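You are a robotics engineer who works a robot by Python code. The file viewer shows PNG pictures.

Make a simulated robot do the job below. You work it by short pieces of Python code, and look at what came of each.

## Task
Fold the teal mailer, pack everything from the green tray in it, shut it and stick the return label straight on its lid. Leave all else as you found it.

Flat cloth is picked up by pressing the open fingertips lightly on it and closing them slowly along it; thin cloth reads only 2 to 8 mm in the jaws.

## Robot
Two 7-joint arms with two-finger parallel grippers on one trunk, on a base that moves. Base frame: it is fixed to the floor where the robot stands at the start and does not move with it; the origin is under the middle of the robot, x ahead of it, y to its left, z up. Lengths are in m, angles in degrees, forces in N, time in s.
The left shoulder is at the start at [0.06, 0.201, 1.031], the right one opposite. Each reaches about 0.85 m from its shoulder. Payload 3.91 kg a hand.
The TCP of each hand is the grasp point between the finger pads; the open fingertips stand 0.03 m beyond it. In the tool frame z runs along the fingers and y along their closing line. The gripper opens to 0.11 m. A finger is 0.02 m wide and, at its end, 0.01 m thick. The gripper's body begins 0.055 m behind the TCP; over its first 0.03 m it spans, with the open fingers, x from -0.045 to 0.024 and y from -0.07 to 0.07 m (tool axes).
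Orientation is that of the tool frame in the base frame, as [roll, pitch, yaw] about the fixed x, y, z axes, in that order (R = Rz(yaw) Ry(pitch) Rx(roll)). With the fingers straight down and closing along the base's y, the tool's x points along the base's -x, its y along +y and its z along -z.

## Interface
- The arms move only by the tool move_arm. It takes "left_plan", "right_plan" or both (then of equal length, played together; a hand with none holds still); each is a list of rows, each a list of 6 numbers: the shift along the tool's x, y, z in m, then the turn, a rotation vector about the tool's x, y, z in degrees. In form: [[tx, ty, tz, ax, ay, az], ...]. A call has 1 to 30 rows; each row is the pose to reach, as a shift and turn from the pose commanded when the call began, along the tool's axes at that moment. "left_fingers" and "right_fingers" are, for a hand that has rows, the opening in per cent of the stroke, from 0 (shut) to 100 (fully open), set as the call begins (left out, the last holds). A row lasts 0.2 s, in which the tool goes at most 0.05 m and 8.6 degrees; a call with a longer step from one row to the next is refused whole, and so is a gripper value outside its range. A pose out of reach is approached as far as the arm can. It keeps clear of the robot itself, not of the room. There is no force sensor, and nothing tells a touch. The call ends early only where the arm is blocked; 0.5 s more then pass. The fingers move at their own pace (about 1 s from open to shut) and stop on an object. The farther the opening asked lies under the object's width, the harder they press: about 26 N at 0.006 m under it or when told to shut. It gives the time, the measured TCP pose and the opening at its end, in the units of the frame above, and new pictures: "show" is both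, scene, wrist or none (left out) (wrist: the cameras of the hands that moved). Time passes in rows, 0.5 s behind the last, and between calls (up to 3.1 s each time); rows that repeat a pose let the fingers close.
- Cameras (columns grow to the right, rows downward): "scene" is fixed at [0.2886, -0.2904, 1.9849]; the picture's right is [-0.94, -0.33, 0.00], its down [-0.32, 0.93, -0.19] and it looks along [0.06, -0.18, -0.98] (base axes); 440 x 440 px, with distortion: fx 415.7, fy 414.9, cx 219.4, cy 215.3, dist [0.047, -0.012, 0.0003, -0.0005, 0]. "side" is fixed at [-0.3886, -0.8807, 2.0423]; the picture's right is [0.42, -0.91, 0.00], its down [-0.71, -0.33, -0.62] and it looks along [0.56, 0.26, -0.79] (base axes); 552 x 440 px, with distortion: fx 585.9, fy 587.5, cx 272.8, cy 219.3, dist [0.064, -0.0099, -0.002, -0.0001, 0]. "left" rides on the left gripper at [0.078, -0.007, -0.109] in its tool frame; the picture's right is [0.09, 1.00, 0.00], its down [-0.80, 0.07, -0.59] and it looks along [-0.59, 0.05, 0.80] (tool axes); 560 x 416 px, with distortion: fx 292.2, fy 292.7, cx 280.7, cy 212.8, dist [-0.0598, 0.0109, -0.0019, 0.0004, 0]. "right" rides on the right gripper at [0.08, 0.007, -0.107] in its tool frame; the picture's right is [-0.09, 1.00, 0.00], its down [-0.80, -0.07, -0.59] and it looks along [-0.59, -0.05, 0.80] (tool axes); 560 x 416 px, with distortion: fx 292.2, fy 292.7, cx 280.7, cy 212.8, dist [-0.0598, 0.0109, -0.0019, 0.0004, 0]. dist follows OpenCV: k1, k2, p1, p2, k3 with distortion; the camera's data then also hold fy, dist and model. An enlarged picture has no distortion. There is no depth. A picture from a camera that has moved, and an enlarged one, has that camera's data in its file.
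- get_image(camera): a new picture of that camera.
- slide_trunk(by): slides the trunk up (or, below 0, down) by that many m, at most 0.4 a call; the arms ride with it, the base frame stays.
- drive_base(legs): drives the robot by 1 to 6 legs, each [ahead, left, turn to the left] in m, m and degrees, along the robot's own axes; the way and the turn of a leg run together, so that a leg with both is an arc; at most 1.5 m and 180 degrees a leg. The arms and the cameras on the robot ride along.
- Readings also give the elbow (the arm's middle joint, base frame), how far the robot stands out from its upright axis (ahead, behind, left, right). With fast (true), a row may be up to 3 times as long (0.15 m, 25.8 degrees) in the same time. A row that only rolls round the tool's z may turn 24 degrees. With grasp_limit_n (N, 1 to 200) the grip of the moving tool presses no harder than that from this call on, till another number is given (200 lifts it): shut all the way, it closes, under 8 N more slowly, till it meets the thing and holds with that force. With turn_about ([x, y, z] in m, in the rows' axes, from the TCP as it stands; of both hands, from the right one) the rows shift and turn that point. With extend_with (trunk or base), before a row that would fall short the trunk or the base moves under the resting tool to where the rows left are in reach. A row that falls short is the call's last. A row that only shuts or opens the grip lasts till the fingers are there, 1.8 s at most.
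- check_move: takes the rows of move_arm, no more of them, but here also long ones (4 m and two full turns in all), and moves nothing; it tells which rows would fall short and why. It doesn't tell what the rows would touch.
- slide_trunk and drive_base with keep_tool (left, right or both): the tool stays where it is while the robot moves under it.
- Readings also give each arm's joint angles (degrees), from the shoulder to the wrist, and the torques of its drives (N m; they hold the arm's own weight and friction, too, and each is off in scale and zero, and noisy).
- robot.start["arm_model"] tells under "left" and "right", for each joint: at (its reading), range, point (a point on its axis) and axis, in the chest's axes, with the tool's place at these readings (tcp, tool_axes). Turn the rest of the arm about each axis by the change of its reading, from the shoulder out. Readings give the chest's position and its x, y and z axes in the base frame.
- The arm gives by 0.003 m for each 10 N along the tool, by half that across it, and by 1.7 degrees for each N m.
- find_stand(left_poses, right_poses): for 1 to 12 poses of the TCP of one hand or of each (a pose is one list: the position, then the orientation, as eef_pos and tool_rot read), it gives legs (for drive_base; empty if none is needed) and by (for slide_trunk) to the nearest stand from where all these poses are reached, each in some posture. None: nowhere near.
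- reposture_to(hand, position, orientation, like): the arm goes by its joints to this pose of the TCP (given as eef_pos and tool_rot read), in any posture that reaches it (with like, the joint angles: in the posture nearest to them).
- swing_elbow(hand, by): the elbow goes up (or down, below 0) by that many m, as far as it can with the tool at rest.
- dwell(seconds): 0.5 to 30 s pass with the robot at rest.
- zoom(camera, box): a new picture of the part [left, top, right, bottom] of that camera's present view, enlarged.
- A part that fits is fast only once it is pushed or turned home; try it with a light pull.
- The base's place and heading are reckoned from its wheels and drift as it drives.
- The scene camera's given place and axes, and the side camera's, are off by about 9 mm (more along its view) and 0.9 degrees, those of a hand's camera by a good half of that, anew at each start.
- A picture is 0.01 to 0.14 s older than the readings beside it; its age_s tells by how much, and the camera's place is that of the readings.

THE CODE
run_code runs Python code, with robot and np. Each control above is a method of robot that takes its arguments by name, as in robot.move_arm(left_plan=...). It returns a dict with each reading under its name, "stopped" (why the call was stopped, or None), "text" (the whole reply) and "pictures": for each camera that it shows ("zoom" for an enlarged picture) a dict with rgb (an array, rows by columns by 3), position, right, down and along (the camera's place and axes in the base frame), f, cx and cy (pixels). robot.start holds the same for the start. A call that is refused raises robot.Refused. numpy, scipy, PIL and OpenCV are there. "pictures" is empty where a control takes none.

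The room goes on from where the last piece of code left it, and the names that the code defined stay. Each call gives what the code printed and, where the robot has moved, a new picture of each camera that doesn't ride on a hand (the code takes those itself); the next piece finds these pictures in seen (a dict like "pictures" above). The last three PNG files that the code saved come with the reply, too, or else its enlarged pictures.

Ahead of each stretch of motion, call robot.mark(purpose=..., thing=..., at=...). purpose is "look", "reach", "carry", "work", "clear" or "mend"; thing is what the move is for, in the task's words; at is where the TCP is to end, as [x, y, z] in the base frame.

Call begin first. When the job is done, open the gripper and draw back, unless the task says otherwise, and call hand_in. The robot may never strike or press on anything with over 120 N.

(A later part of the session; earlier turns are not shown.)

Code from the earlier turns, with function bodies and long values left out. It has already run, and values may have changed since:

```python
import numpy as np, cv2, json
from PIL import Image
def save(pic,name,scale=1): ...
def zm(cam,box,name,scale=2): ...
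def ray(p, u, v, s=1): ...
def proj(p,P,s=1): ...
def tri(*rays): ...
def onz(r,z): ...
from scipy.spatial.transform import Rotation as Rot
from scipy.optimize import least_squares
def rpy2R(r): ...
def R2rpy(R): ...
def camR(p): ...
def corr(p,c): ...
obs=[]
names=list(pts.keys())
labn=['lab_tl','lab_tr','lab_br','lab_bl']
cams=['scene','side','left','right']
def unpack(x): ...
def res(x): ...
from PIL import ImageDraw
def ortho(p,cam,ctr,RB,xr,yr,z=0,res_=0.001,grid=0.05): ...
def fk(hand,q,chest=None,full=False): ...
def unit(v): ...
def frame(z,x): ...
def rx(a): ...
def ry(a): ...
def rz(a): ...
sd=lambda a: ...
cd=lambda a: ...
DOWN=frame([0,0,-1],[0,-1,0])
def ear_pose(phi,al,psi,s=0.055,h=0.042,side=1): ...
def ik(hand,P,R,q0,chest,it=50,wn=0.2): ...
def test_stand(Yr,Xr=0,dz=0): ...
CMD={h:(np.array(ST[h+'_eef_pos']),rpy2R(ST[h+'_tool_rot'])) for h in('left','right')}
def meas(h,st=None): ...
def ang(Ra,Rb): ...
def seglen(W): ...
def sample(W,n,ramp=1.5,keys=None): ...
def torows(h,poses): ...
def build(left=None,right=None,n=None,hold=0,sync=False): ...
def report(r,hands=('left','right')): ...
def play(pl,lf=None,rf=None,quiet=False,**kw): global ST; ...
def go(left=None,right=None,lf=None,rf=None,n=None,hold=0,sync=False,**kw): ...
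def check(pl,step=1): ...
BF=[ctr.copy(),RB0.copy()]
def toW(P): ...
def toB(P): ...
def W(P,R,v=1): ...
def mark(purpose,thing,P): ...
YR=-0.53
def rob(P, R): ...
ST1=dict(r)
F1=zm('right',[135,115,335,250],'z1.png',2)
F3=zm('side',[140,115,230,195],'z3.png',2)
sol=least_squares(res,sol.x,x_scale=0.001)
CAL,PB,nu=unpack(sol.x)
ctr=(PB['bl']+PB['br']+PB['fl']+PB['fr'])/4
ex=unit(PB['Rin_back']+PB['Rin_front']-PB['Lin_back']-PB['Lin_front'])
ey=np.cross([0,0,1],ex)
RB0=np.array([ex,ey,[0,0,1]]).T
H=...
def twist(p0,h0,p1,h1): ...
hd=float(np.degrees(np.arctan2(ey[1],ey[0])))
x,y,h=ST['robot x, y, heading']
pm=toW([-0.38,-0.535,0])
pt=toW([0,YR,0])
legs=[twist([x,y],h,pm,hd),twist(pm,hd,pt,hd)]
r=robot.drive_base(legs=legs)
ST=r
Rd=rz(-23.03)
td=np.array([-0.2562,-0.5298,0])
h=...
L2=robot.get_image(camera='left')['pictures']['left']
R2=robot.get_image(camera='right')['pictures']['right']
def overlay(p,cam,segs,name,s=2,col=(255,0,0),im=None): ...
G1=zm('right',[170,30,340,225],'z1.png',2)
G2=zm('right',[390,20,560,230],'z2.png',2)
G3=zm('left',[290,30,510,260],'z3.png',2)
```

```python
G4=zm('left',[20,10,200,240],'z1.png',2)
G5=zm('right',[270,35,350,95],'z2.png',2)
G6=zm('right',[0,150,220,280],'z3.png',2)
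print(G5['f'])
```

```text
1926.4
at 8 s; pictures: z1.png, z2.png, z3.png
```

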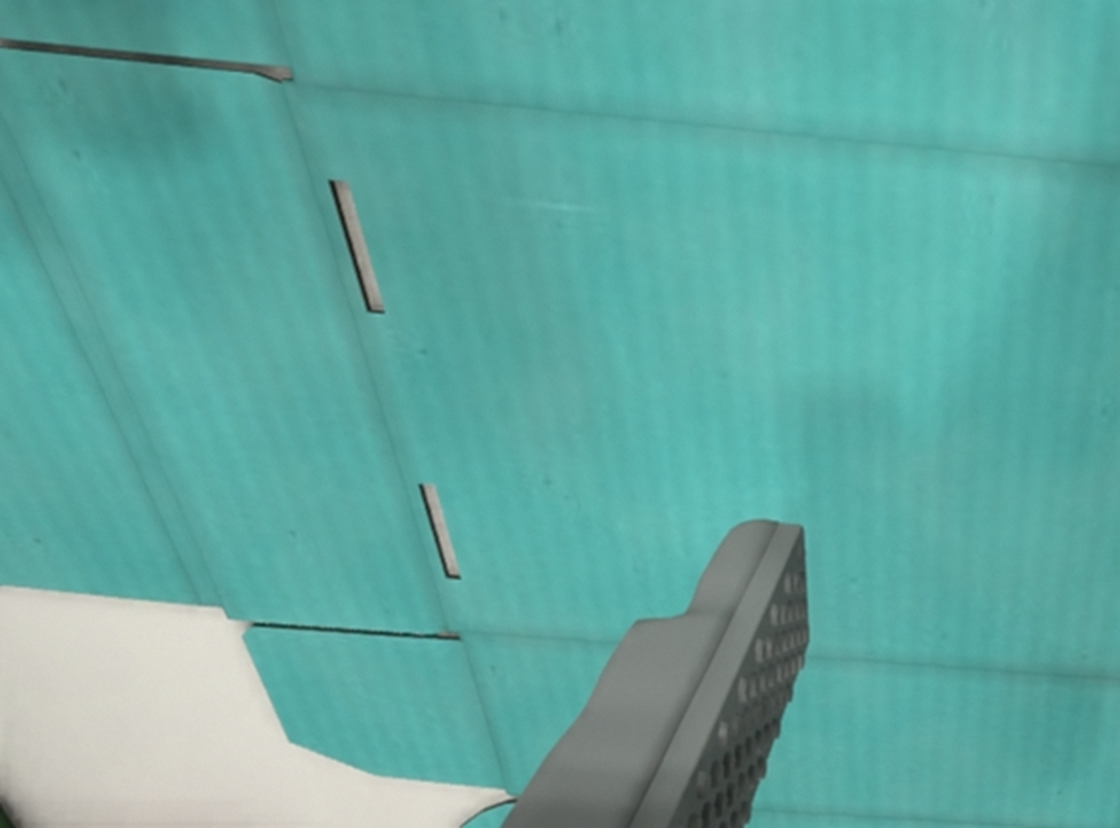

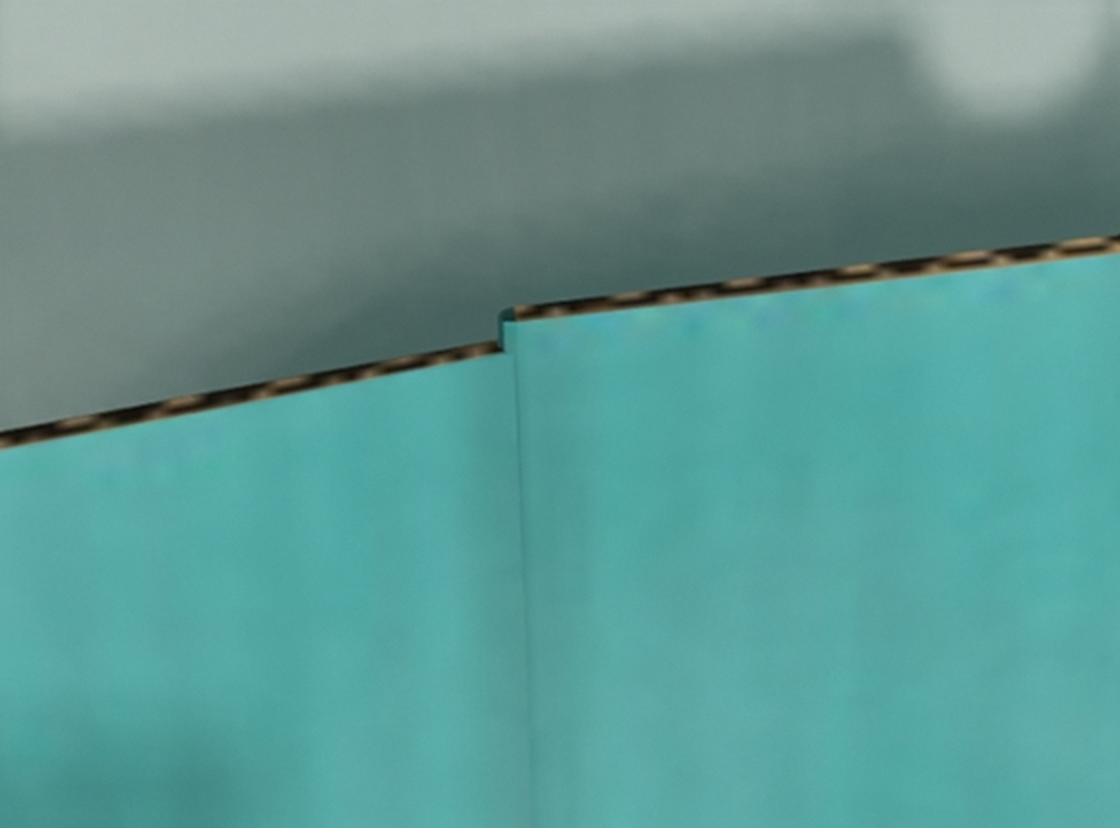

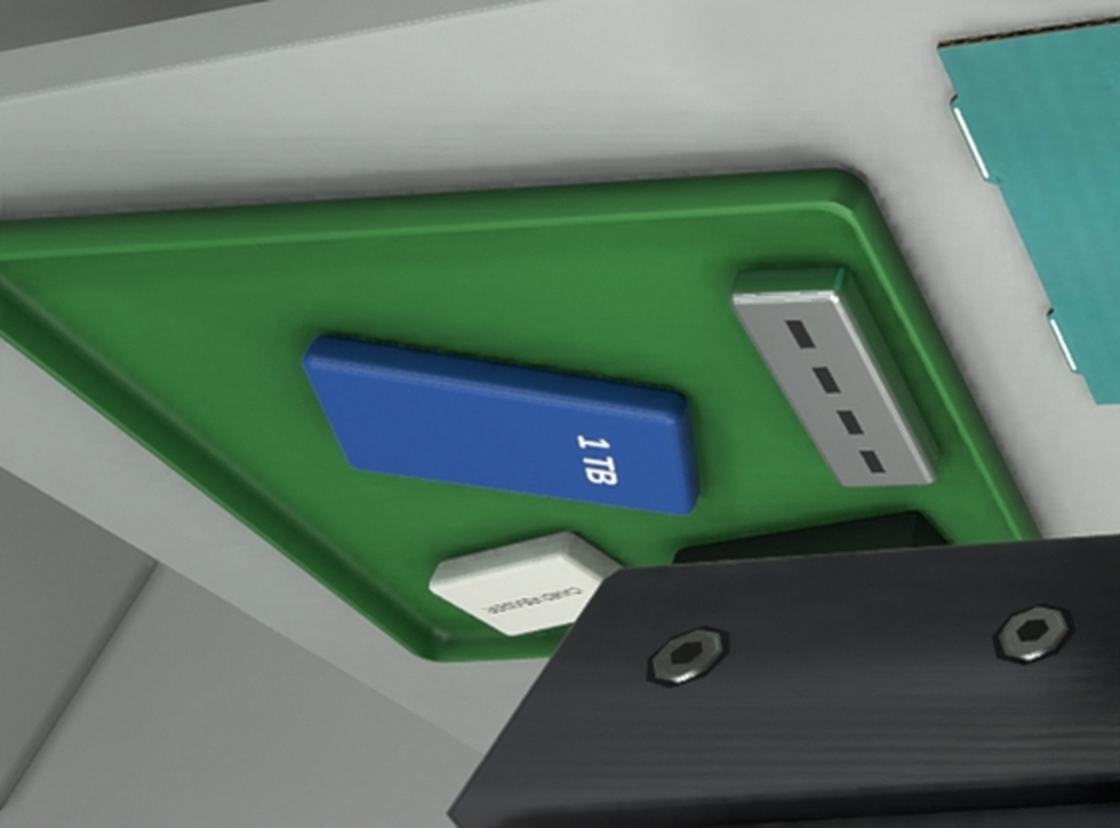

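```python
obs2=[]
for c,p,lst in [('right',G1,[('Rfear_tip',482,240),('fw_r',776,128),('fr',786,395),('Rout_front',514,421),('Rin_front',260,469),('Rin_back',399,780)]),
 ('right',G2,[('fw_r',77,177),('fw_l',1074,62),('fl',909,334),('bl',688,698),('Lbear_tip',816,762),('Lin_back',1103,651),('Lout_back',884,681)]),
 ('left',G3,[('fl',340,97),('Lout_front',625,124),('Lin_front',889,184),('Lin_back',674,625),('bl',244,612),('lid_bl',195,765)]),
 ('left',G4,[('fr',294,79),('br',460,635),('Rout_back',228,618),('Rbear_tip',288,741)])]:
    for k,u,v in lst: obs2.append((c,p,u,v,2,k,3 if k in('fl','fr','bl','br') else 2))
N0=len(sol.x)
def drift(P,d): return rz(np.degrees(d[2]))@(P-ctr)+ctr+np.array([d[0],d[1],0])
def res2(x):
    r=list(res(x[:N0])); C,P,_=unpack(x[:N0]); d=x[N0:N0+3]; nz={'left':x[N0+3:N0+9],'right':x[N0+9:N0+15]}
    for c,p,u,v,s,k,sg in obs2:
        r+=list((proj(corr(p,C[c]+nz[c]),drift(P[k],d),s)[0]-[u,v])/sg)
    r+=list(d/[0.02,0.02,0.02])
    for c in nz: r+=list(nz[c]/np.r_[[0.001]*3,[np.radians(0.1)]*3])
    return np.array(r)
sol2=least_squares(res2,np.r_[sol.x,np.zeros(15)],x_scale=0.001)
CAL,PB,nu=unpack(sol2.x[:N0]); DR=sol2.x[N0:N0+3]
print('cost',sol2.cost,len(sol2.fun),nu,'drift',DR[:2],np.degrees(DR[2]),sol2.x[N0+3:])
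for c in cams: print(c,CAL[c][:3],np.degrees(CAL[c][3:]))
cov=np.linalg.inv(sol2.jac.T@sol2.jac); print('sd z',np.sqrt(cov[24,24]))
PW={k:drift(v,DR) for k,v in PB.items()}
c2=(PW['Rin_back']+PW['Rin_front']+PW['Lin_back']+PW['Lin_front']+PW['Rout_back']+PW['Rout_front']+PW['Lout_back']+PW['Lout_front'])/8
ex=unit(PW['Rin_back']+PW['Rin_front']-PW['Lin_back']-PW['Lin_front']); ey=np.cross([0,0,1],ex)
BF[:]=[c2,np.array([ex,ey,[0,0,1]]).T]; print(c2,np.degrees(np.arctan2(ey[1],ey[0])))
for k in names+labn: print(k,np.round(1000*toB(PW[k]),1))
for h in CMD: print(h,toB(CMD[h][0]),np.degrees(Rot.from_matrix(BF[1].T@CMD[h][1]@DOWN.T).as_rotvec()))
```

```text
cost 52.93631214202587 274 (np.float64(0.00030438914586772595), np.float64(0.0005213637350820101), np.float64(-0.03888808640301069)) drift [0.0035 0.0035] 0.18904953416551867 [ 0.0002 -0.0005  0.0004  0.0002  0.0006  0.0009 -0.0002  0.0006 -0.0003 -0.0004 -0.0006 -0.0011]
scene [ 0.0093  0.0048 -0.0129] [ 0.1582 -0.2917 -0.2427]
side [0.0015 0.0016 0.0119] [ 0.1978  0.1724 -0.1445]
left [-0.0015 -0.0007  0.0111] [ 0.3549  0.1248 -0.196 ]
right [-0.0037  0.0068 -0.0083] [ 0.0056 -0.5776  0.3431]
sd z 0.0015345639890833238
[ 0.2376 -0.7286  0.879 ] -22.683574735606978
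Lin_back [-257.6   68.3    0. ]
Lin_front [-257.2  -68.2    0. ]
Lout_back [-185.2   75.4    0. ]
Lout_front [-185.1  -75.5    0. ]
bl [-113.6   76.2    0. ]
fl [-113.8  -75.6    0. ]
Lfear_tip [-182.5 -124.5    0. ]
Lbear_tip [-182.7  124.5    0. ]
fw_l [-113.8 -141.6    0. ]
bw_l [-112.8  142.5    0. ]
lid_fl [-104.8  287.7    0. ]
lid_fr [105.5 287.5   0. ]
lid_bl [-105.5  145.1    0. ]
lid_br [106.  144.7   0. ]
dustL_tip [-163.5  259.9    0. ]
dustR_tip [164.3 259.7   0. ]
dustL_2 [-163.6  206.5    0. ]
dustR_2 [164.3 206.9   0. ]
Rin_back [257.5  68.3   0. ]
Rin_front [257.  -68.2   0. ]
Rout_back [185.4  75.2   0. ]
Rout_front [185.  -75.3   0. ]
br [113.8  76.4   0. ]
fr [113.4 -76.    0. ]
Rfear_tip [ 182.6 -124.3    0. ]
Rbear_tip [183.2 124.4   0. ]
fw_r [ 113.3 -141.9    0. ]
bw_r [114. 142.   0.]
lab_tl [-639.1   63.4   73.5]
lab_tr [-569.8   94.9   73.5]
lab_br [-522.1   -9.5   73.5]
lab_bl [-591.7  -41.1   73.5]
left [-0.0652 -0.0318  0.1787] [-0.     -0.     -0.3464]
right [ 0.134  -0.1529  0.1798] [15.     -0.0453 -0.3444]
at 8 s; pictures: none, as the robot has not moved
```

```python
T=0.0025
def mir(p): return [(-x,y) for x,y in p]
def flipy(p): return [(x,-y) for x,y in p]
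ear=[(113,77.5),(179,77.5),(183,81.5),(183,124.5),(158,137),(113,140)]
dust=[(105,146),(114,148),(123,152.5),(132,159),(141,169),(150,181),(164,207),(164,260),(105,281.5)]
inner=[(191.3,-72),(257.4,-68.3),(257.4,-54),(260.5,-52),(260.5,-26),(257.4,-24),(257.4,24),(260.5,26),(260.5,52),(257.4,54),(257.4,68.3),(191.3,72)]
# name: parent, point on hinge, axis (positive = valley fold), outline
PAN={'base':(None,None,None,[(-116.3,-74.3),(116.3,-74.3),(116.3,74.3),(-116.3,74.3)]),
 'fw':('base',(0,-74.3),(-1,0,0),[(-113,-74.3),(-113,-142.2),(-10,-142.2),(-7,-135),(0,-132),(7,-135),(10,-142.2),(113,-142.2),(113,-74.3)]),
 'bw':('base',(0,74.3),(1,0,0),[(-113,74.3),(113,74.3),(113,142.5),(-113,142.5)]),
 'lid':('bw',(0,142.5),(1,0,0),[(-105,142.5),(105,142.5),(105,287.7),(-105,287.7)]),
 'tuck':('lid',(0,287.7),(1,0,0),[(-100,287.7),(100,287.7),(100,332),(95,344),(82,350),(-82,350),(-95,344),(-100,332)]),
 'dR':('lid',(105,0),(0,-1,0),dust),'dL':('lid',(-105,0),(0,1,0),mir(dust)),
 'eBR':('bw',(113,0),(0,-1,0),ear),'eBL':('bw',(-113,0),(0,1,0),mir(ear)),
 'eFR':('fw',(113,0),(0,-1,0),flipy(ear)),'eFL':('fw',(-113,0),(0,1,0),mir(flipy(ear)))}
for s_,sg in(('R',1),('L',-1)):
    f=(lambda p:p) if sg>0 else mir
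    PAN['o'+s_]=('base',(sg*116.3,0),(0,-sg,0),f([(116.3,-75.5),(184.5,-75.5),(184.5,75.5),(116.3,75.5)]))
    PAN['s'+s_]=('o'+s_,(sg*184.5,0),(0,-sg,0),f([(184.5,-72),(191.3,-72),(191.3,72),(184.5,72)]))
    PAN['i'+s_]=('s'+s_,(sg*191.3,0),(0,-sg,0),f(inner))
ANG={k:0.0 for k in PAN if k!='base'}
def ptf(k,A):
    par,hp,ax,_=PAN[k]
    if par is None: return np.eye(3),np.zeros(3)
    Rp,tp=ptf(par,A); h=np.array([hp[0]/1000,hp[1]/1000,-T/2]); R=Rot.from_rotvec(np.radians(A[k])*np.array(ax,float)).as_matrix()
    return Rp@R,Rp@(h-R@h)+tp
def bp(k,X,Y,A=None,z=-T/2):
    R,t=ptf(k,A or ANG); return R@np.array([X/1000,Y/1000,z])+t
def polys(A=None,z=-T/2,only=None):
    A=A or ANG
    return [[toW(bp(k,x,y,A,z)) for x,y in v[3]+v[3][:1]] for k,v in PAN.items() if only is None or k in only]
FIXD=[DR.copy()]
def cal(p,cam):
    q=corr(p,CAL[cam])
    if cam in('scene','side'):
        for d in FIXD:
            Rz=rz(np.degrees(d[2])); q['position']=drift(q['position'],d)
            for k in('right','down','along'): q[k]=Rz@q[k]
    return q
def overlay(p,cam,segs,name,s=2,col=(255,0,0),im=None):
    q=cal(p,cam)
    if im is None:
        im=Image.fromarray(np.asarray(p['rgb']).astype(np.uint8)); im=im.resize((im.width*s,im.height*s),Image.LANCZOS)
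    d=ImageDraw.Draw(im)
    for poly in segs:
        poly=np.array(poly); Pp=np.vstack([a+(b-a)*np.linspace(0,1,8)[:,None] for a,b in zip(poly[:-1],poly[1:])])
        c=(Pp-q['position'])@camR(q); ok=(c[:,2]>0.02)&(np.hypot(c[:,0],c[:,1])<1.6*c[:,2])
        uv=proj(q,Pp,s)
        for i in range(len(uv)-1):
            if ok[i] and ok[i+1]: d.line([*uv[i],*uv[i+1]],fill=col)
    if name: im.save(name)
    return im
def boxpts(lo,hi,st=0.005):
    g=[np.linspace(a,b,max(2,int(np.ceil((b-a)/st))+1)) for a,b in zip(lo,hi)]
    P=np.stack(np.meshgrid(*g,indexing='ij'),-1).reshape(-1,3)
    return P[np.any(np.isclose(P,lo)|np.isclose(P,hi),1)]
def cyl(r,z0,z1):
    a=np.linspace(0,2*np.pi,48,endpoint=False); return np.array([[r*np.cos(t),r*np.sin(t),z] for t in a for z in np.arange(z0,z1+1e-6,0.007)])
GB={'body':np.vstack([boxpts([-0.045,-0.07,-0.085],[0.024,0.07,-0.055]),boxpts([-0.045,-0.065,-0.11],[0.03,0.065,-0.085])]),
    'wrist':np.vstack([cyl(0.046,-0.165,-0.11),cyl(0.062,-0.255,-0.165)]),
    'cam':np.vstack([boxpts([0.066,-0.025,-0.142],[0.108,0.025,-0.098]),boxpts([0.04,-0.012,-0.14],[0.07,0.012,-0.12])])}
def gpts(w):
    f=[]
    for s in(1,-1):
        a=np.vstack([boxpts([-0.01,w/2,0.012],[0.01,w/2+0.01,0.03],0.0025),boxpts([-0.0105,w/2,-0.055],[0.0105,w/2+0.016,0.012],0.004)]); a[:,1]*=s; f.append(a)
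    return dict(GB,fp=f[0],fm=f[1])
def polydist(xy,poly):
    poly=np.array(poly)/1000; a=poly; b=np.roll(poly,-1,0); ab=b-a
    t=np.clip(((xy[:,None]-a)*ab).sum(-1)/(ab**2).sum(-1),0,1); d=np.linalg.norm(xy[:,None]-a-t[...,None]*ab,axis=-1).min(1)
    y=xy[:,1:2]; x=xy[:,0:1]
    with np.errstate(divide='ignore',invalid='ignore'):
        cr=((a[:,1]>y)!=(b[:,1]>y))&(x<(ab[:,0])*(y-a[:,1])/(ab[:,1])+a[:,0])
    return np.where(cr.sum(1)%2==1,0,d)
def clear(P,R,w,A=None,lim=0.012,skip=()):
    A=A or ANG; out={}
    for g,pt in gpts(w).items():
        Q=pt@R.T+P
        z=Q[:,2][Q[:,1]>TABY(Q[:,0])]
        if len(z) and z.min()+T<lim: out[(g,'table')]=round(1000*(z.min()+T),1)
        for k,v in PAN.items():
            if k in skip: continue
            Rk,tk=ptf(k,A); L=(Q-tk)@Rk; m=np.abs(L[:,2]+T/2)<lim+T
            if not m.any(): continue
            d=np.hypot(polydist(L[m,:2],v[3]),np.maximum(0,np.abs(L[m,2]+T/2)-T/2)).min()
            if d<lim: out[(g,k)]=round(1000*d,1)
    return out
TABY=lambda X:-0.1185+0.079*X
from scipy.spatial import cKDTree
def handgap(PL,RL,wl,PR,RR,wr):
    a=np.vstack(list(gpts(wl).values()))@RL.T+PL; b=np.vstack(list(gpts(wr).values()))@RR.T+PR
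    return round(1000*cKDTree(a).query(b)[0].min(),1)
SD=robot.get_image(camera='side')['pictures']['side']
overlay(zm('side',[220,200,480,440],'z1.png'),'side',polys(z=0),'z1.png'); overlay(L2,'left',polys(z=0),'z2.png'); overlay(R2,'right',polys(z=0),'z3.png')
def fw_pose(th,tau=25,a=0.016,gap=0,X=0.095):
    H=np.array([X,-0.0743,-T/2]); u=np.array([0,-cd(th),sd(th)]); no=np.array([0,-sd(th),-cd(th)])
    d=np.array([0,sd(tau),-cd(tau)]); m=np.array([0,cd(tau),sd(tau)])
    E=H+0.068*u+T/2*no+a*(d if th<90-tau else -u)-gap*m
    return E-0.03*d-0.01*m,rx(tau)@DOWN
HOLD=np.array([-0.05,0.0,0.03-0.0035])
for th in(0,30,60,90,112,130):
    P,R=fw_pose(th); print(th,P,clear(P,R,0,dict(ANG,fw=th)),handgap(HOLD,DOWN,0.07,P,R,0))
P0,R0=fw_pose(0,a=0.024,gap=0.003)
lw=[W(HOLD+[0,0,0.02],DOWN),W(HOLD,DOWN,0.25)]
rw=[W(P0+[0,-0.022,0.05],R0),W(P0+[0,-0.008,0.008],R0,0.6),W(P0,R0,0.3)]
arc=[W(*fw_pose(th),0.3) for th in range(0,113,8)]
pl=build(lw,rw); pl2={'left':pl['left']+[pl['left'][-1]]*len(arc),'right':pl['right']+[a[:2] for a in arc]}
print(len(pl['left'])); check(pl2);
```

```text
0 [ 0.095  -0.1573  0.006 ] {('fp', 'fw'): np.float64(0.2), ('fm', 'fw'): np.float64(0.2), ('fm', 'eFR'): np.float64(3.4)} 70.6
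30 [ 0.095  -0.1488  0.0401] {('fp', 'fw'): np.float64(0.1), ('fm', 'fw'): np.float64(0.1), ('fm', 'eFR'): np.float64(4.2)} 57.1
60 [ 0.095  -0.1244  0.0655] {('fp', 'fw'): np.float64(0.0), ('fm', 'fw'): np.float64(0.0), ('fm', 'eFR'): np.float64(4.7)} 50.0
90 [ 0.095  -0.0973  0.0737] {('fp', 'fw'): np.float64(0.0), ('fm', 'fw'): np.float64(0.0), ('fm', 'eFR'): np.float64(7.9)} 50.0
112 [ 0.095  -0.0777  0.0704] {('fp', 'fw'): np.float64(0.0), ('fm', 'fw'): np.float64(0.0), ('fm', 'eFR'): np.float64(8.0)} 31.9
130 [ 0.095  -0.0636  0.0624] {('fp', 'fw'): np.float64(0.0), ('fm', 'fw'): np.float64(0.0), ('fm', 'eFR'): np.float64(8.0)} 18.9
8
every row is in reach
at 8 s; pictures: scene, side, z1.png, z2.png, z3.png
```

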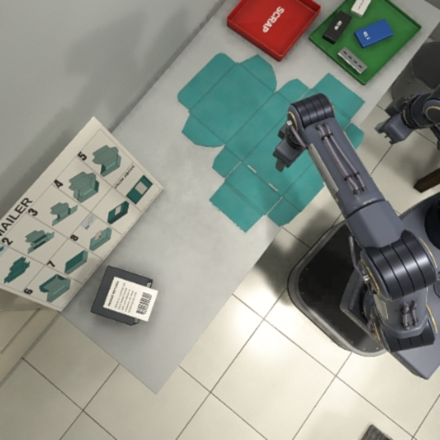

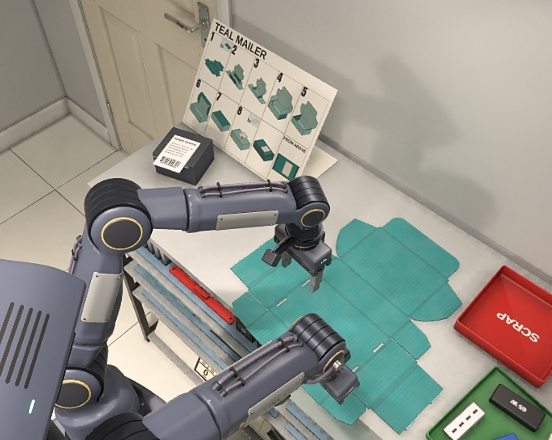

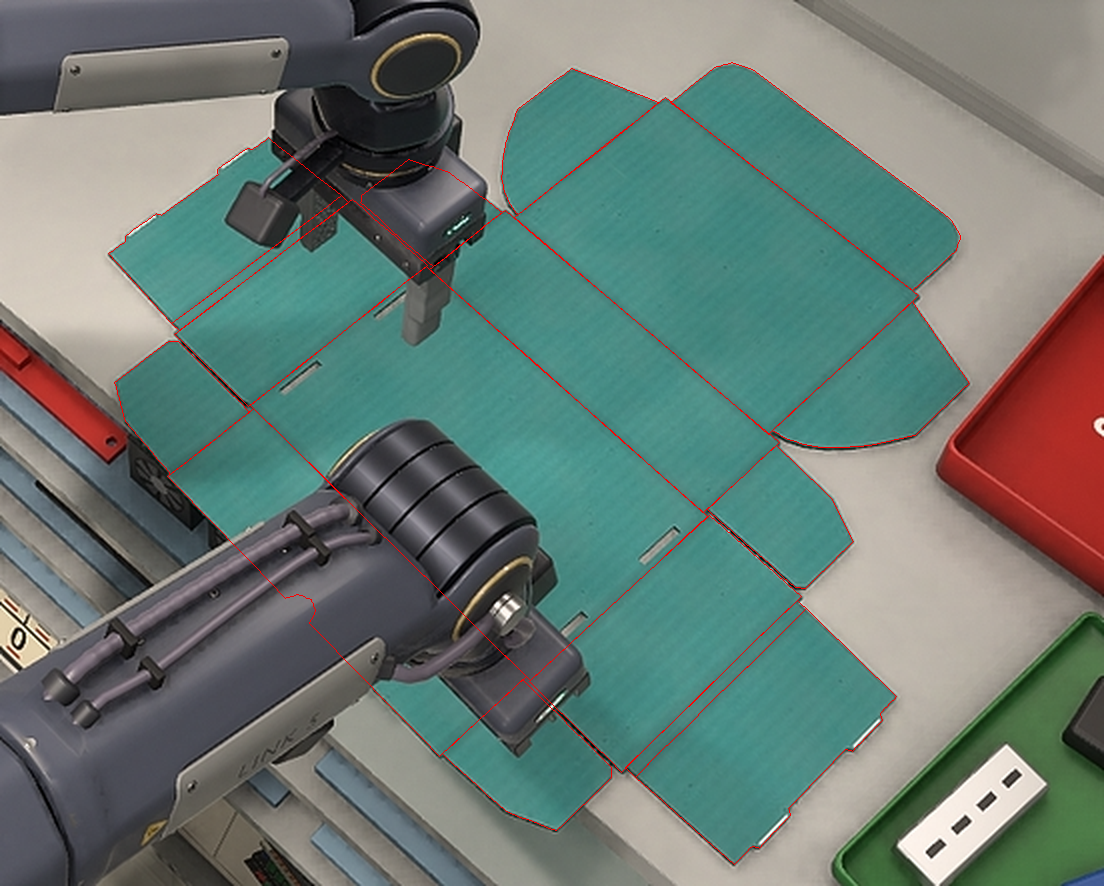

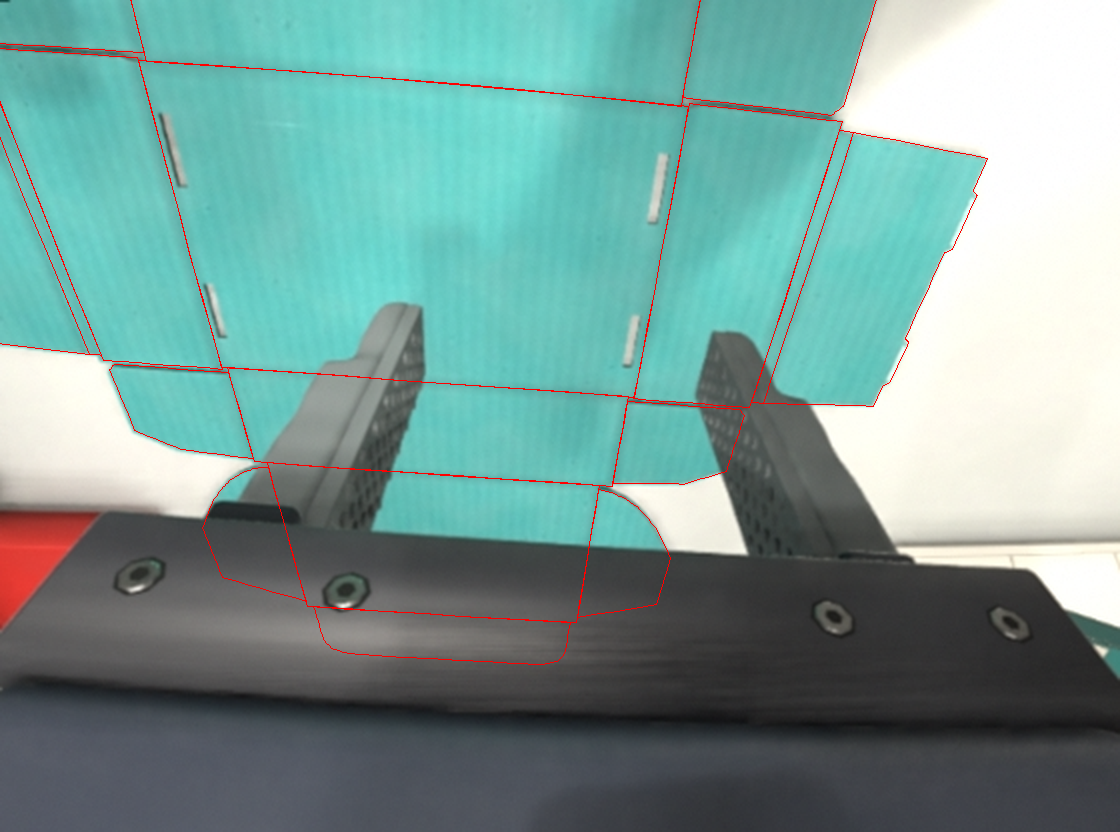

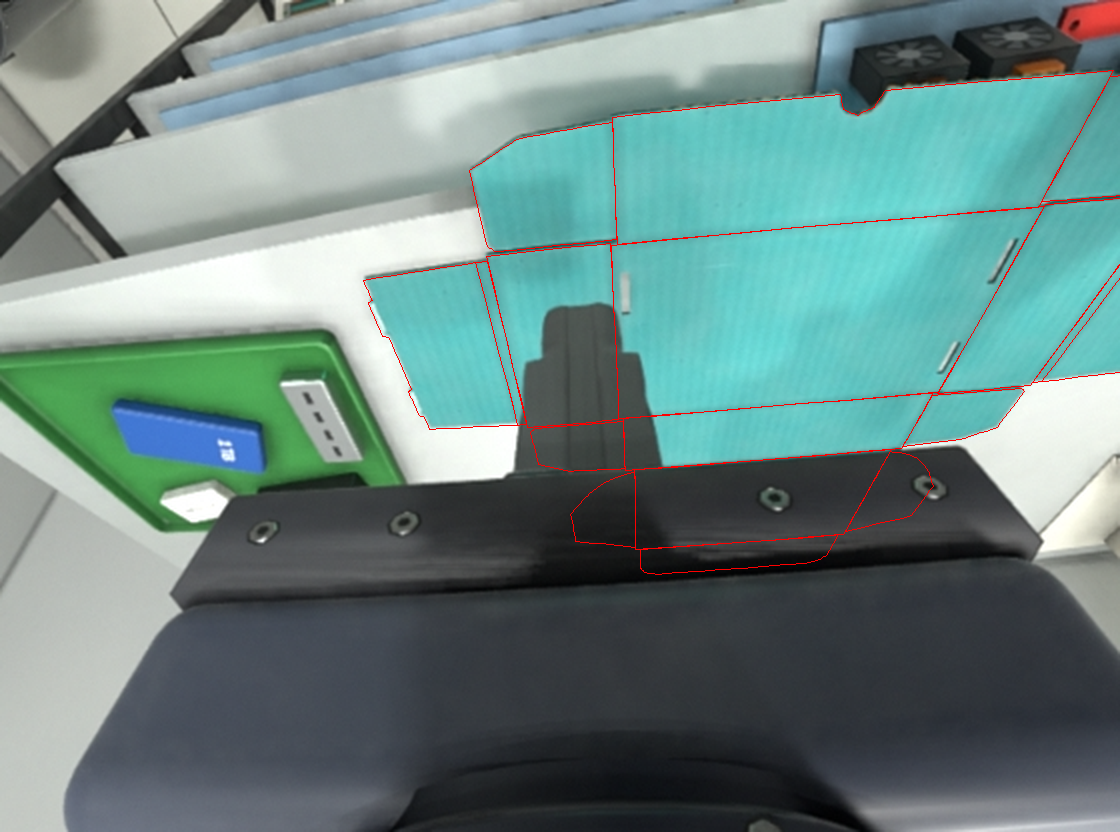

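```python
mark('reach','teal mailer: base and front wall',rw[-1][0])
r=play(pl,show='wrist')
def show(names_=('left','right'),A=None,files=('z1.png','z2.png','z3.png'),only=None):
    out={}
    for c,f in zip(names_,files):
        if isinstance(c,tuple): p=robot.zoom(camera=c[0],box=list(c[1]))['pictures']['zoom']; c=c[0]
        else: p=robot.get_image(camera=c)['pictures'][c]
        overlay(p,c,polys(A,only=only) if A is not False else [],f); out[f]=p
    return out
V=show(['left','right',('right',(200,100,380,240))])
```

```text
t 9.9 stopped None
left B [-50.9   0.2  33.7] meas-cmd mm [-0.9  0.2  7.2] deg [ 0.1  -0.   -0.02] w 0.0701 q [-25.4, 48.7, -10.3, 79.7, -13.2, 59.1, 25.8] tau [-2.24, -6.92, 0.78, -2.08, 0.17, -0.72, -0.11]
right B [  93.6 -158.4   -2.3] meas-cmd mm [-1.4 -1.8  0.3] deg [-0.2   0.   -0.12] w 0.0002 q [110.9, -42.8, 131.1, 133.6, 31.4, 3.0, -3.3] tau [-2.14, 7.79, -0.47, -2.99, -0.09, -0.45, -0.01]
chest [-0.257, -0.5303, 1.0307]
at 10 s; pictures: scene, side, z1.png, z2.png, z3.png
```

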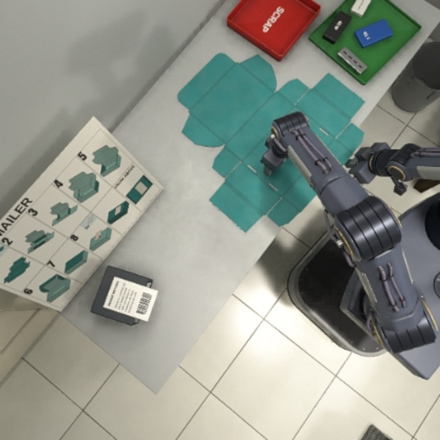

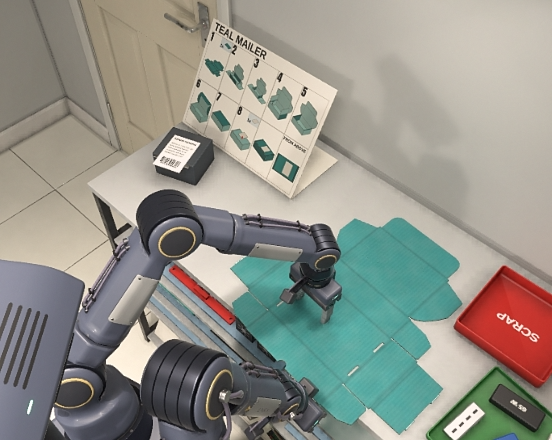

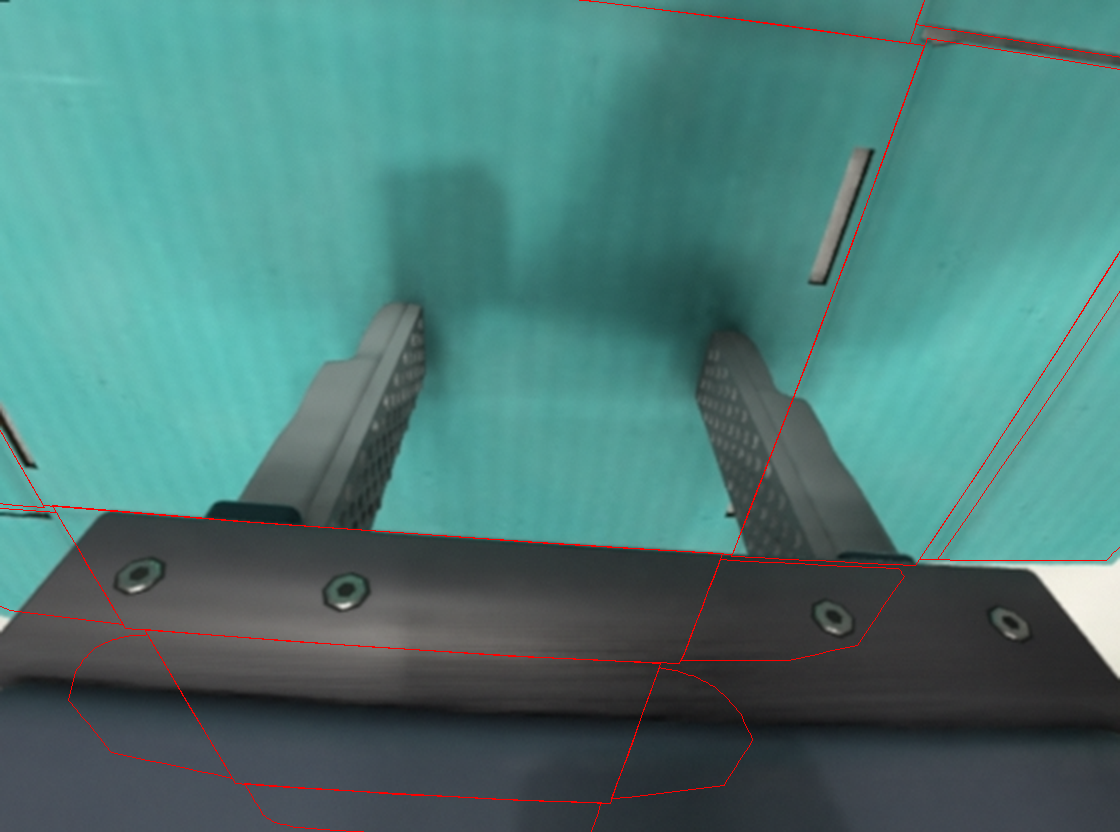

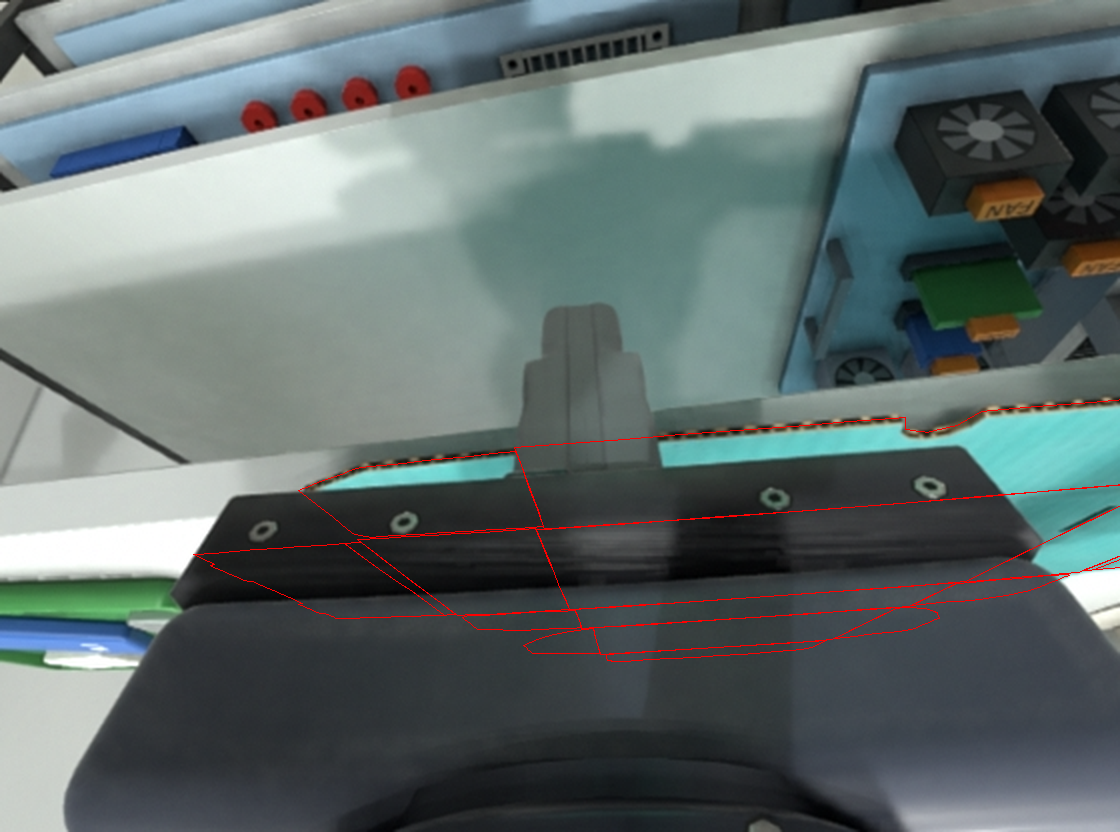

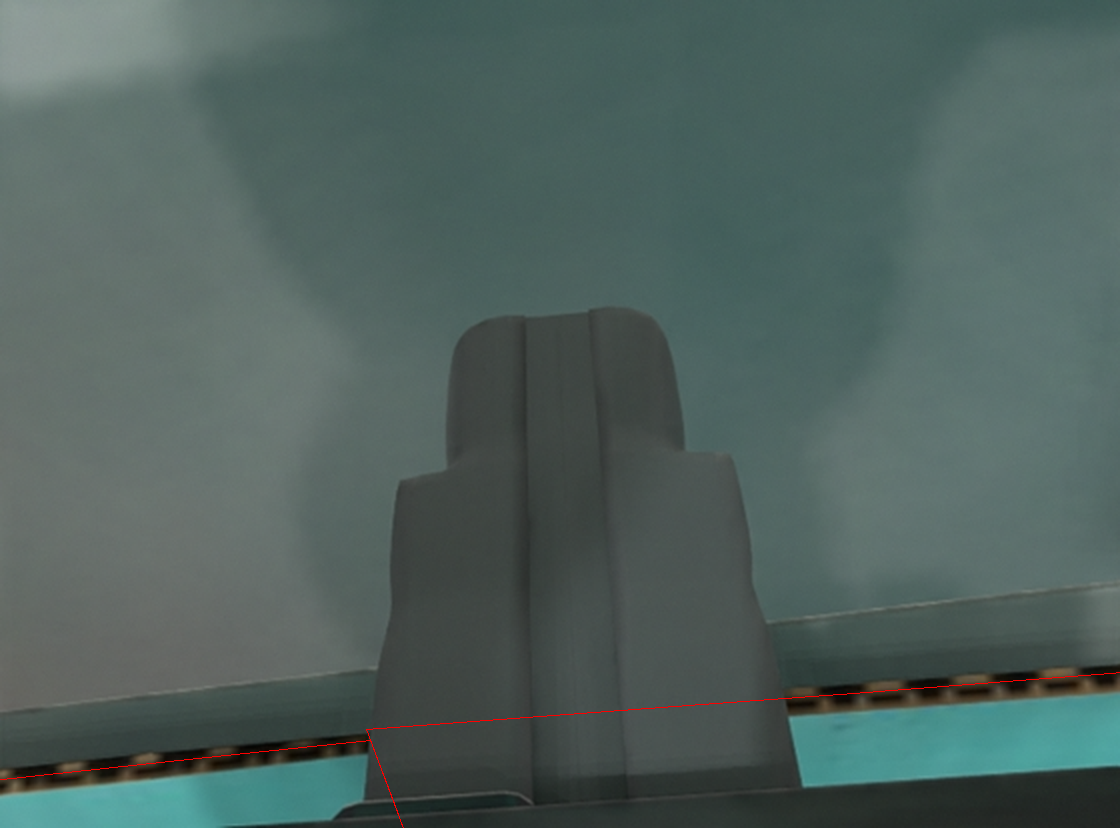

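```python
BF[0]=BF[0]+[0,0,0.002]
arc=[W(*fw_pose(0,a=0.020,gap=0.001),0.2),W(*fw_pose(8,a=0.018,gap=0.0003),0.22)]+[W(*fw_pose(th),0.28) for th in (16,24,32,40,48,56,65,72,80,88,96,104,112)]
mark('work','teal mailer: front wall',arc[-1][0])
r=go(right=arc)
V=show(['left','right',('side',(230,250,400,400))],dict(ANG,fw=112))
```

```text
t 13.2 stopped None
left B [-50.1   0.8  30.9] meas-cmd mm [-0.1  0.8  6.4] deg [ 0.3  -0.1   0.68] w 0.07 q [-25.5, 48.8, -10.5, 79.4, -13.1, 58.9, 26.5] tau [-2.71, -7.26, 0.91, -0.14, 0.08, 0.55, -0.51]
right B [ 95.1 -79.6  71.8] meas-cmd mm [ 0.1 -1.8  1.4] deg [-0.5   0.   -0.12] w 0.0002 q [106.9, -43.3, 116.4, 116.0, 26.4, 25.7, -3.6] tau [-2.21, 7.88, -1.83, -6.32, 0.09, -1.37, -0.02]
chest [-0.257, -0.5305, 1.0304]
at 13 s; pictures: scene, side, z1.png, z2.png, z3.png
```

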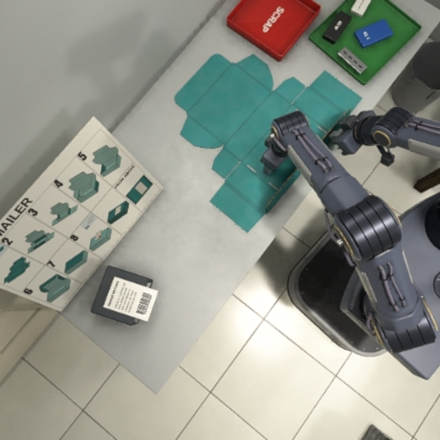

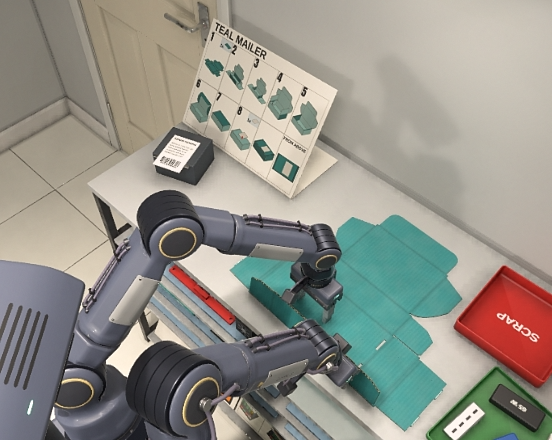

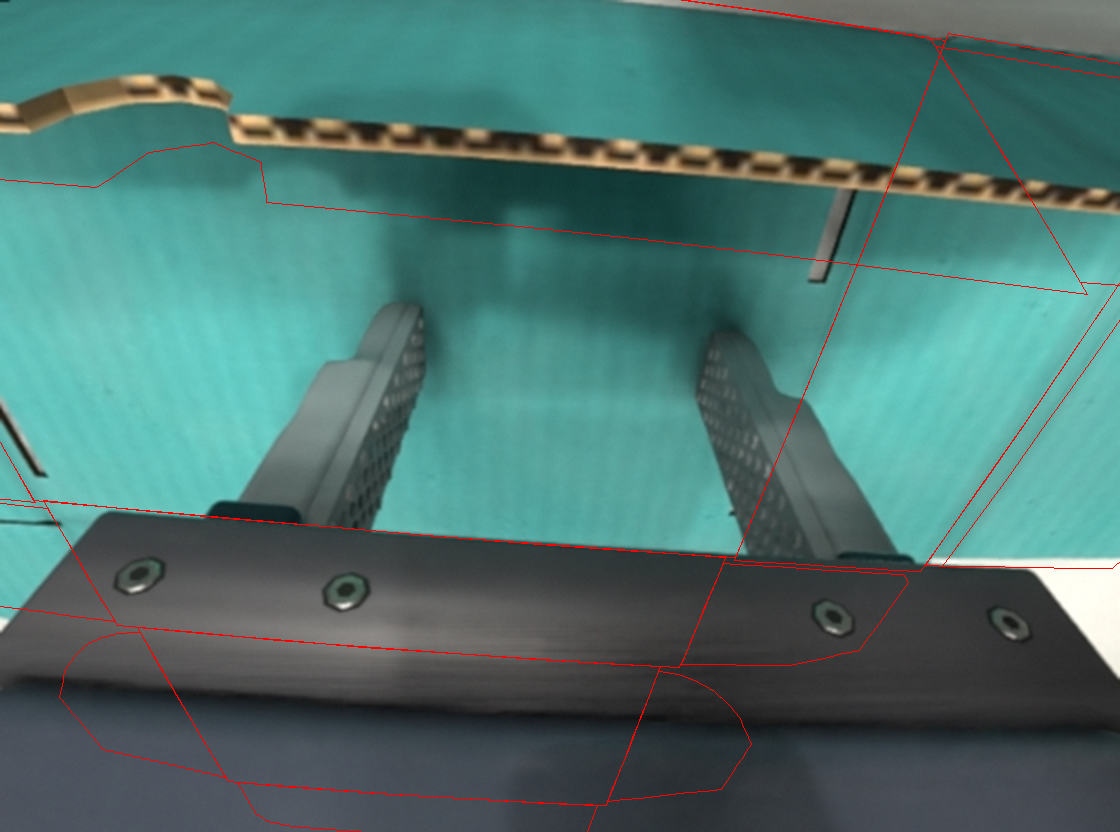

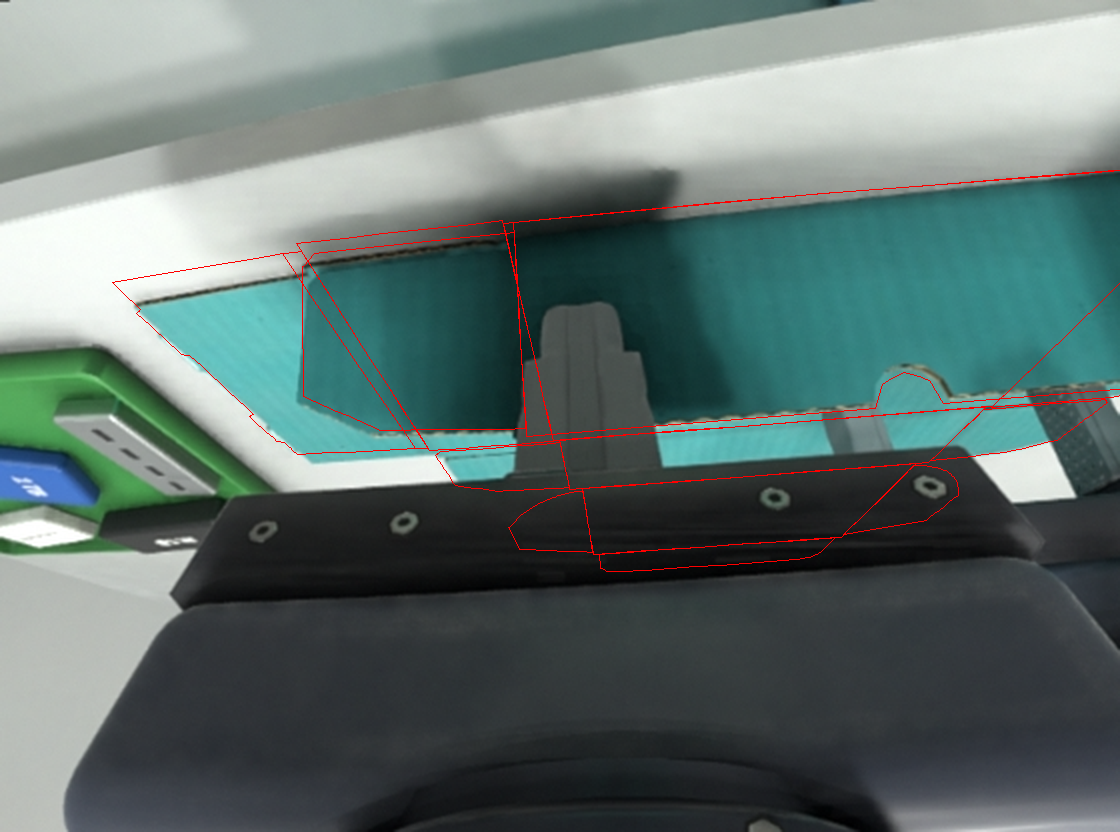

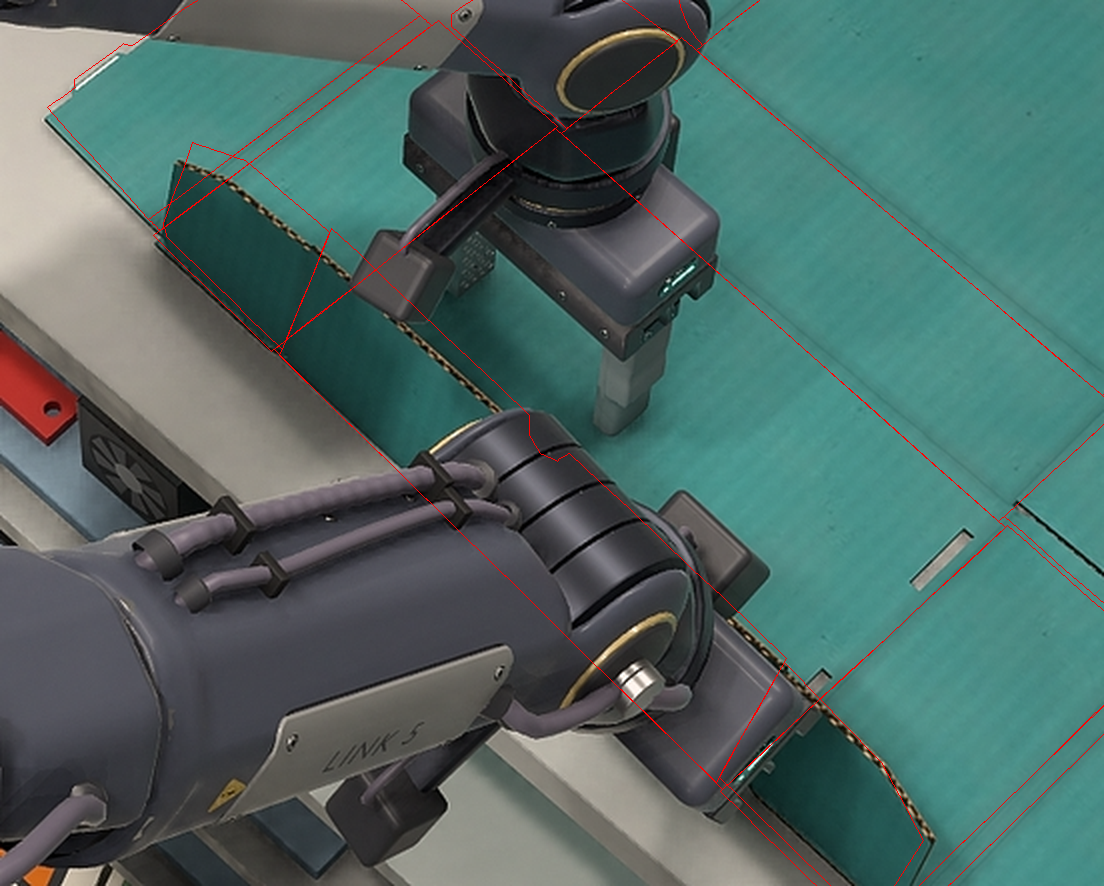

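```python
def fit(picks,free,apply=True,pose=True,dz=False,verbose=True):
    # picks: (cam,pic,u,v,panel,X,Y,z)
    def mk(x):
        A=dict(ANG); A.update({k:x[4+i] for i,k in enumerate(free)})
        return A,BF[0]+BF[1]@np.array([x[0],x[1],x[3]]),BF[1]@rz(x[2])
    Q=[cal(p[1],p[0]) for p in picks]
    def f(x):
        A,c,R=mk(x); r=[]
        for q,p in zip(Q,picks):
            Pw=c+R@bp(p[4],p[5],p[6],A,p[7]); dist=(Pw-q['position'])@q['along']
            r+=list((proj(q,Pw,2)[0]-[p[2],p[3]])/(2*q['f'])*dist*1000)
        k=0.02 if pose else 1000
        return np.r_[r,x[0]*1000*k,x[1]*1000*k,x[2]*k*3,x[3]*1000*(0.3 if dz else 1000),[(x[4+i]-ANG[k_])*0.002 for i,k_ in enumerate(free)]]
    s=least_squares(f,np.r_[0,0,0,0,[ANG[k] for k in free]],x_scale=np.r_[0.001,0.001,0.5,0.001,[1]*len(free)])
    A,c,R=mk(s.x)
    if verbose: print('shift mm',np.round(s.x[[0,1,3]]*1000,1),'yaw',round(s.x[2],2),{k:round(A[k],1) for k in free},'res mm',np.round(np.hypot(s.fun[:2*len(picks):2],s.fun[1:2*len(picks):2]),1))
    if apply: ANG.update(A); BF[:]=[c,R]
    return s
ANG['fw']=108
a,b,c=V['z1.png'],V['z2.png'],V['z3.png']
pk=[('left',a,231,130,'fw',-10,-142.2,-T/2),('left',a,808,281,'base',-107.7,-24,0),('left',a,62,525,'base',113.6,76,0),
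 ('right',b,135,306,'iR',257.4,-68.3,0),('right',b,310,462,'iR',257.4,68.3,0),('right',b,877,397,'fw',10,-142.2,-T/2),
 ('side',c,45,118,'iL',-257.4,-68.3,0),('side',c,1014,502,'base',113.6,76.3,0),('side',c,180,161,'eFL',-183,-124.5,-T/2),('side',c,933,837,'eFR',183,-124.5,-T/2)]
BFold=[BF[0].copy(),BF[1].copy()]
fit(pk,['fw','eFL','eFR'])
back=[W(*fw_pose(th),0.4) for th in (98,88,78,70)]
mark('clear','teal mailer: front wall',back[-1][0])
r=go(right=back)
V=show(['left','right',('side',(230,250,400,400))],dict(ANG,fw=90))
```

```text
shift mm [ 0.3  3.8 -0. ] yaw 1.84 {'fw': np.float64(101.6), 'eFL': np.float64(1.1), 'eFR': np.float64(0.8)} res mm [1.4 1.1 1.5 2.1 2.1 2.9 1.1 0.5 1.5 0.5]
t 14.5 stopped None
left B [-50.5  -1.4  30.9] meas-cmd mm [-0.1  0.8  6.4] deg [ 0.3  -0.11  0.68] w 0.07 q [-25.5, 48.8, -10.5, 79.4, -13.2, 58.9, 26.5] tau [-2.87, -7.82, 0.77, -0.06, 0.06, 0.47, -0.47]
right B [  94.6 -116.5   70.2] meas-cmd mm [-0.4 -1.5  0.1] deg [-0.1   0.   -0.06] w 0.0002 q [102.2, -39.9, 114.2, 122.0, 25.2, 22.9, -4.7] tau [-2.05, 5.92, -1.05, -5.49, 0.06, -0.72, 0.03]
chest [-0.2567, -0.5306, 1.0304]
at 14 s; pictures: scene, side, z1.png, z2.png, z3.png
```

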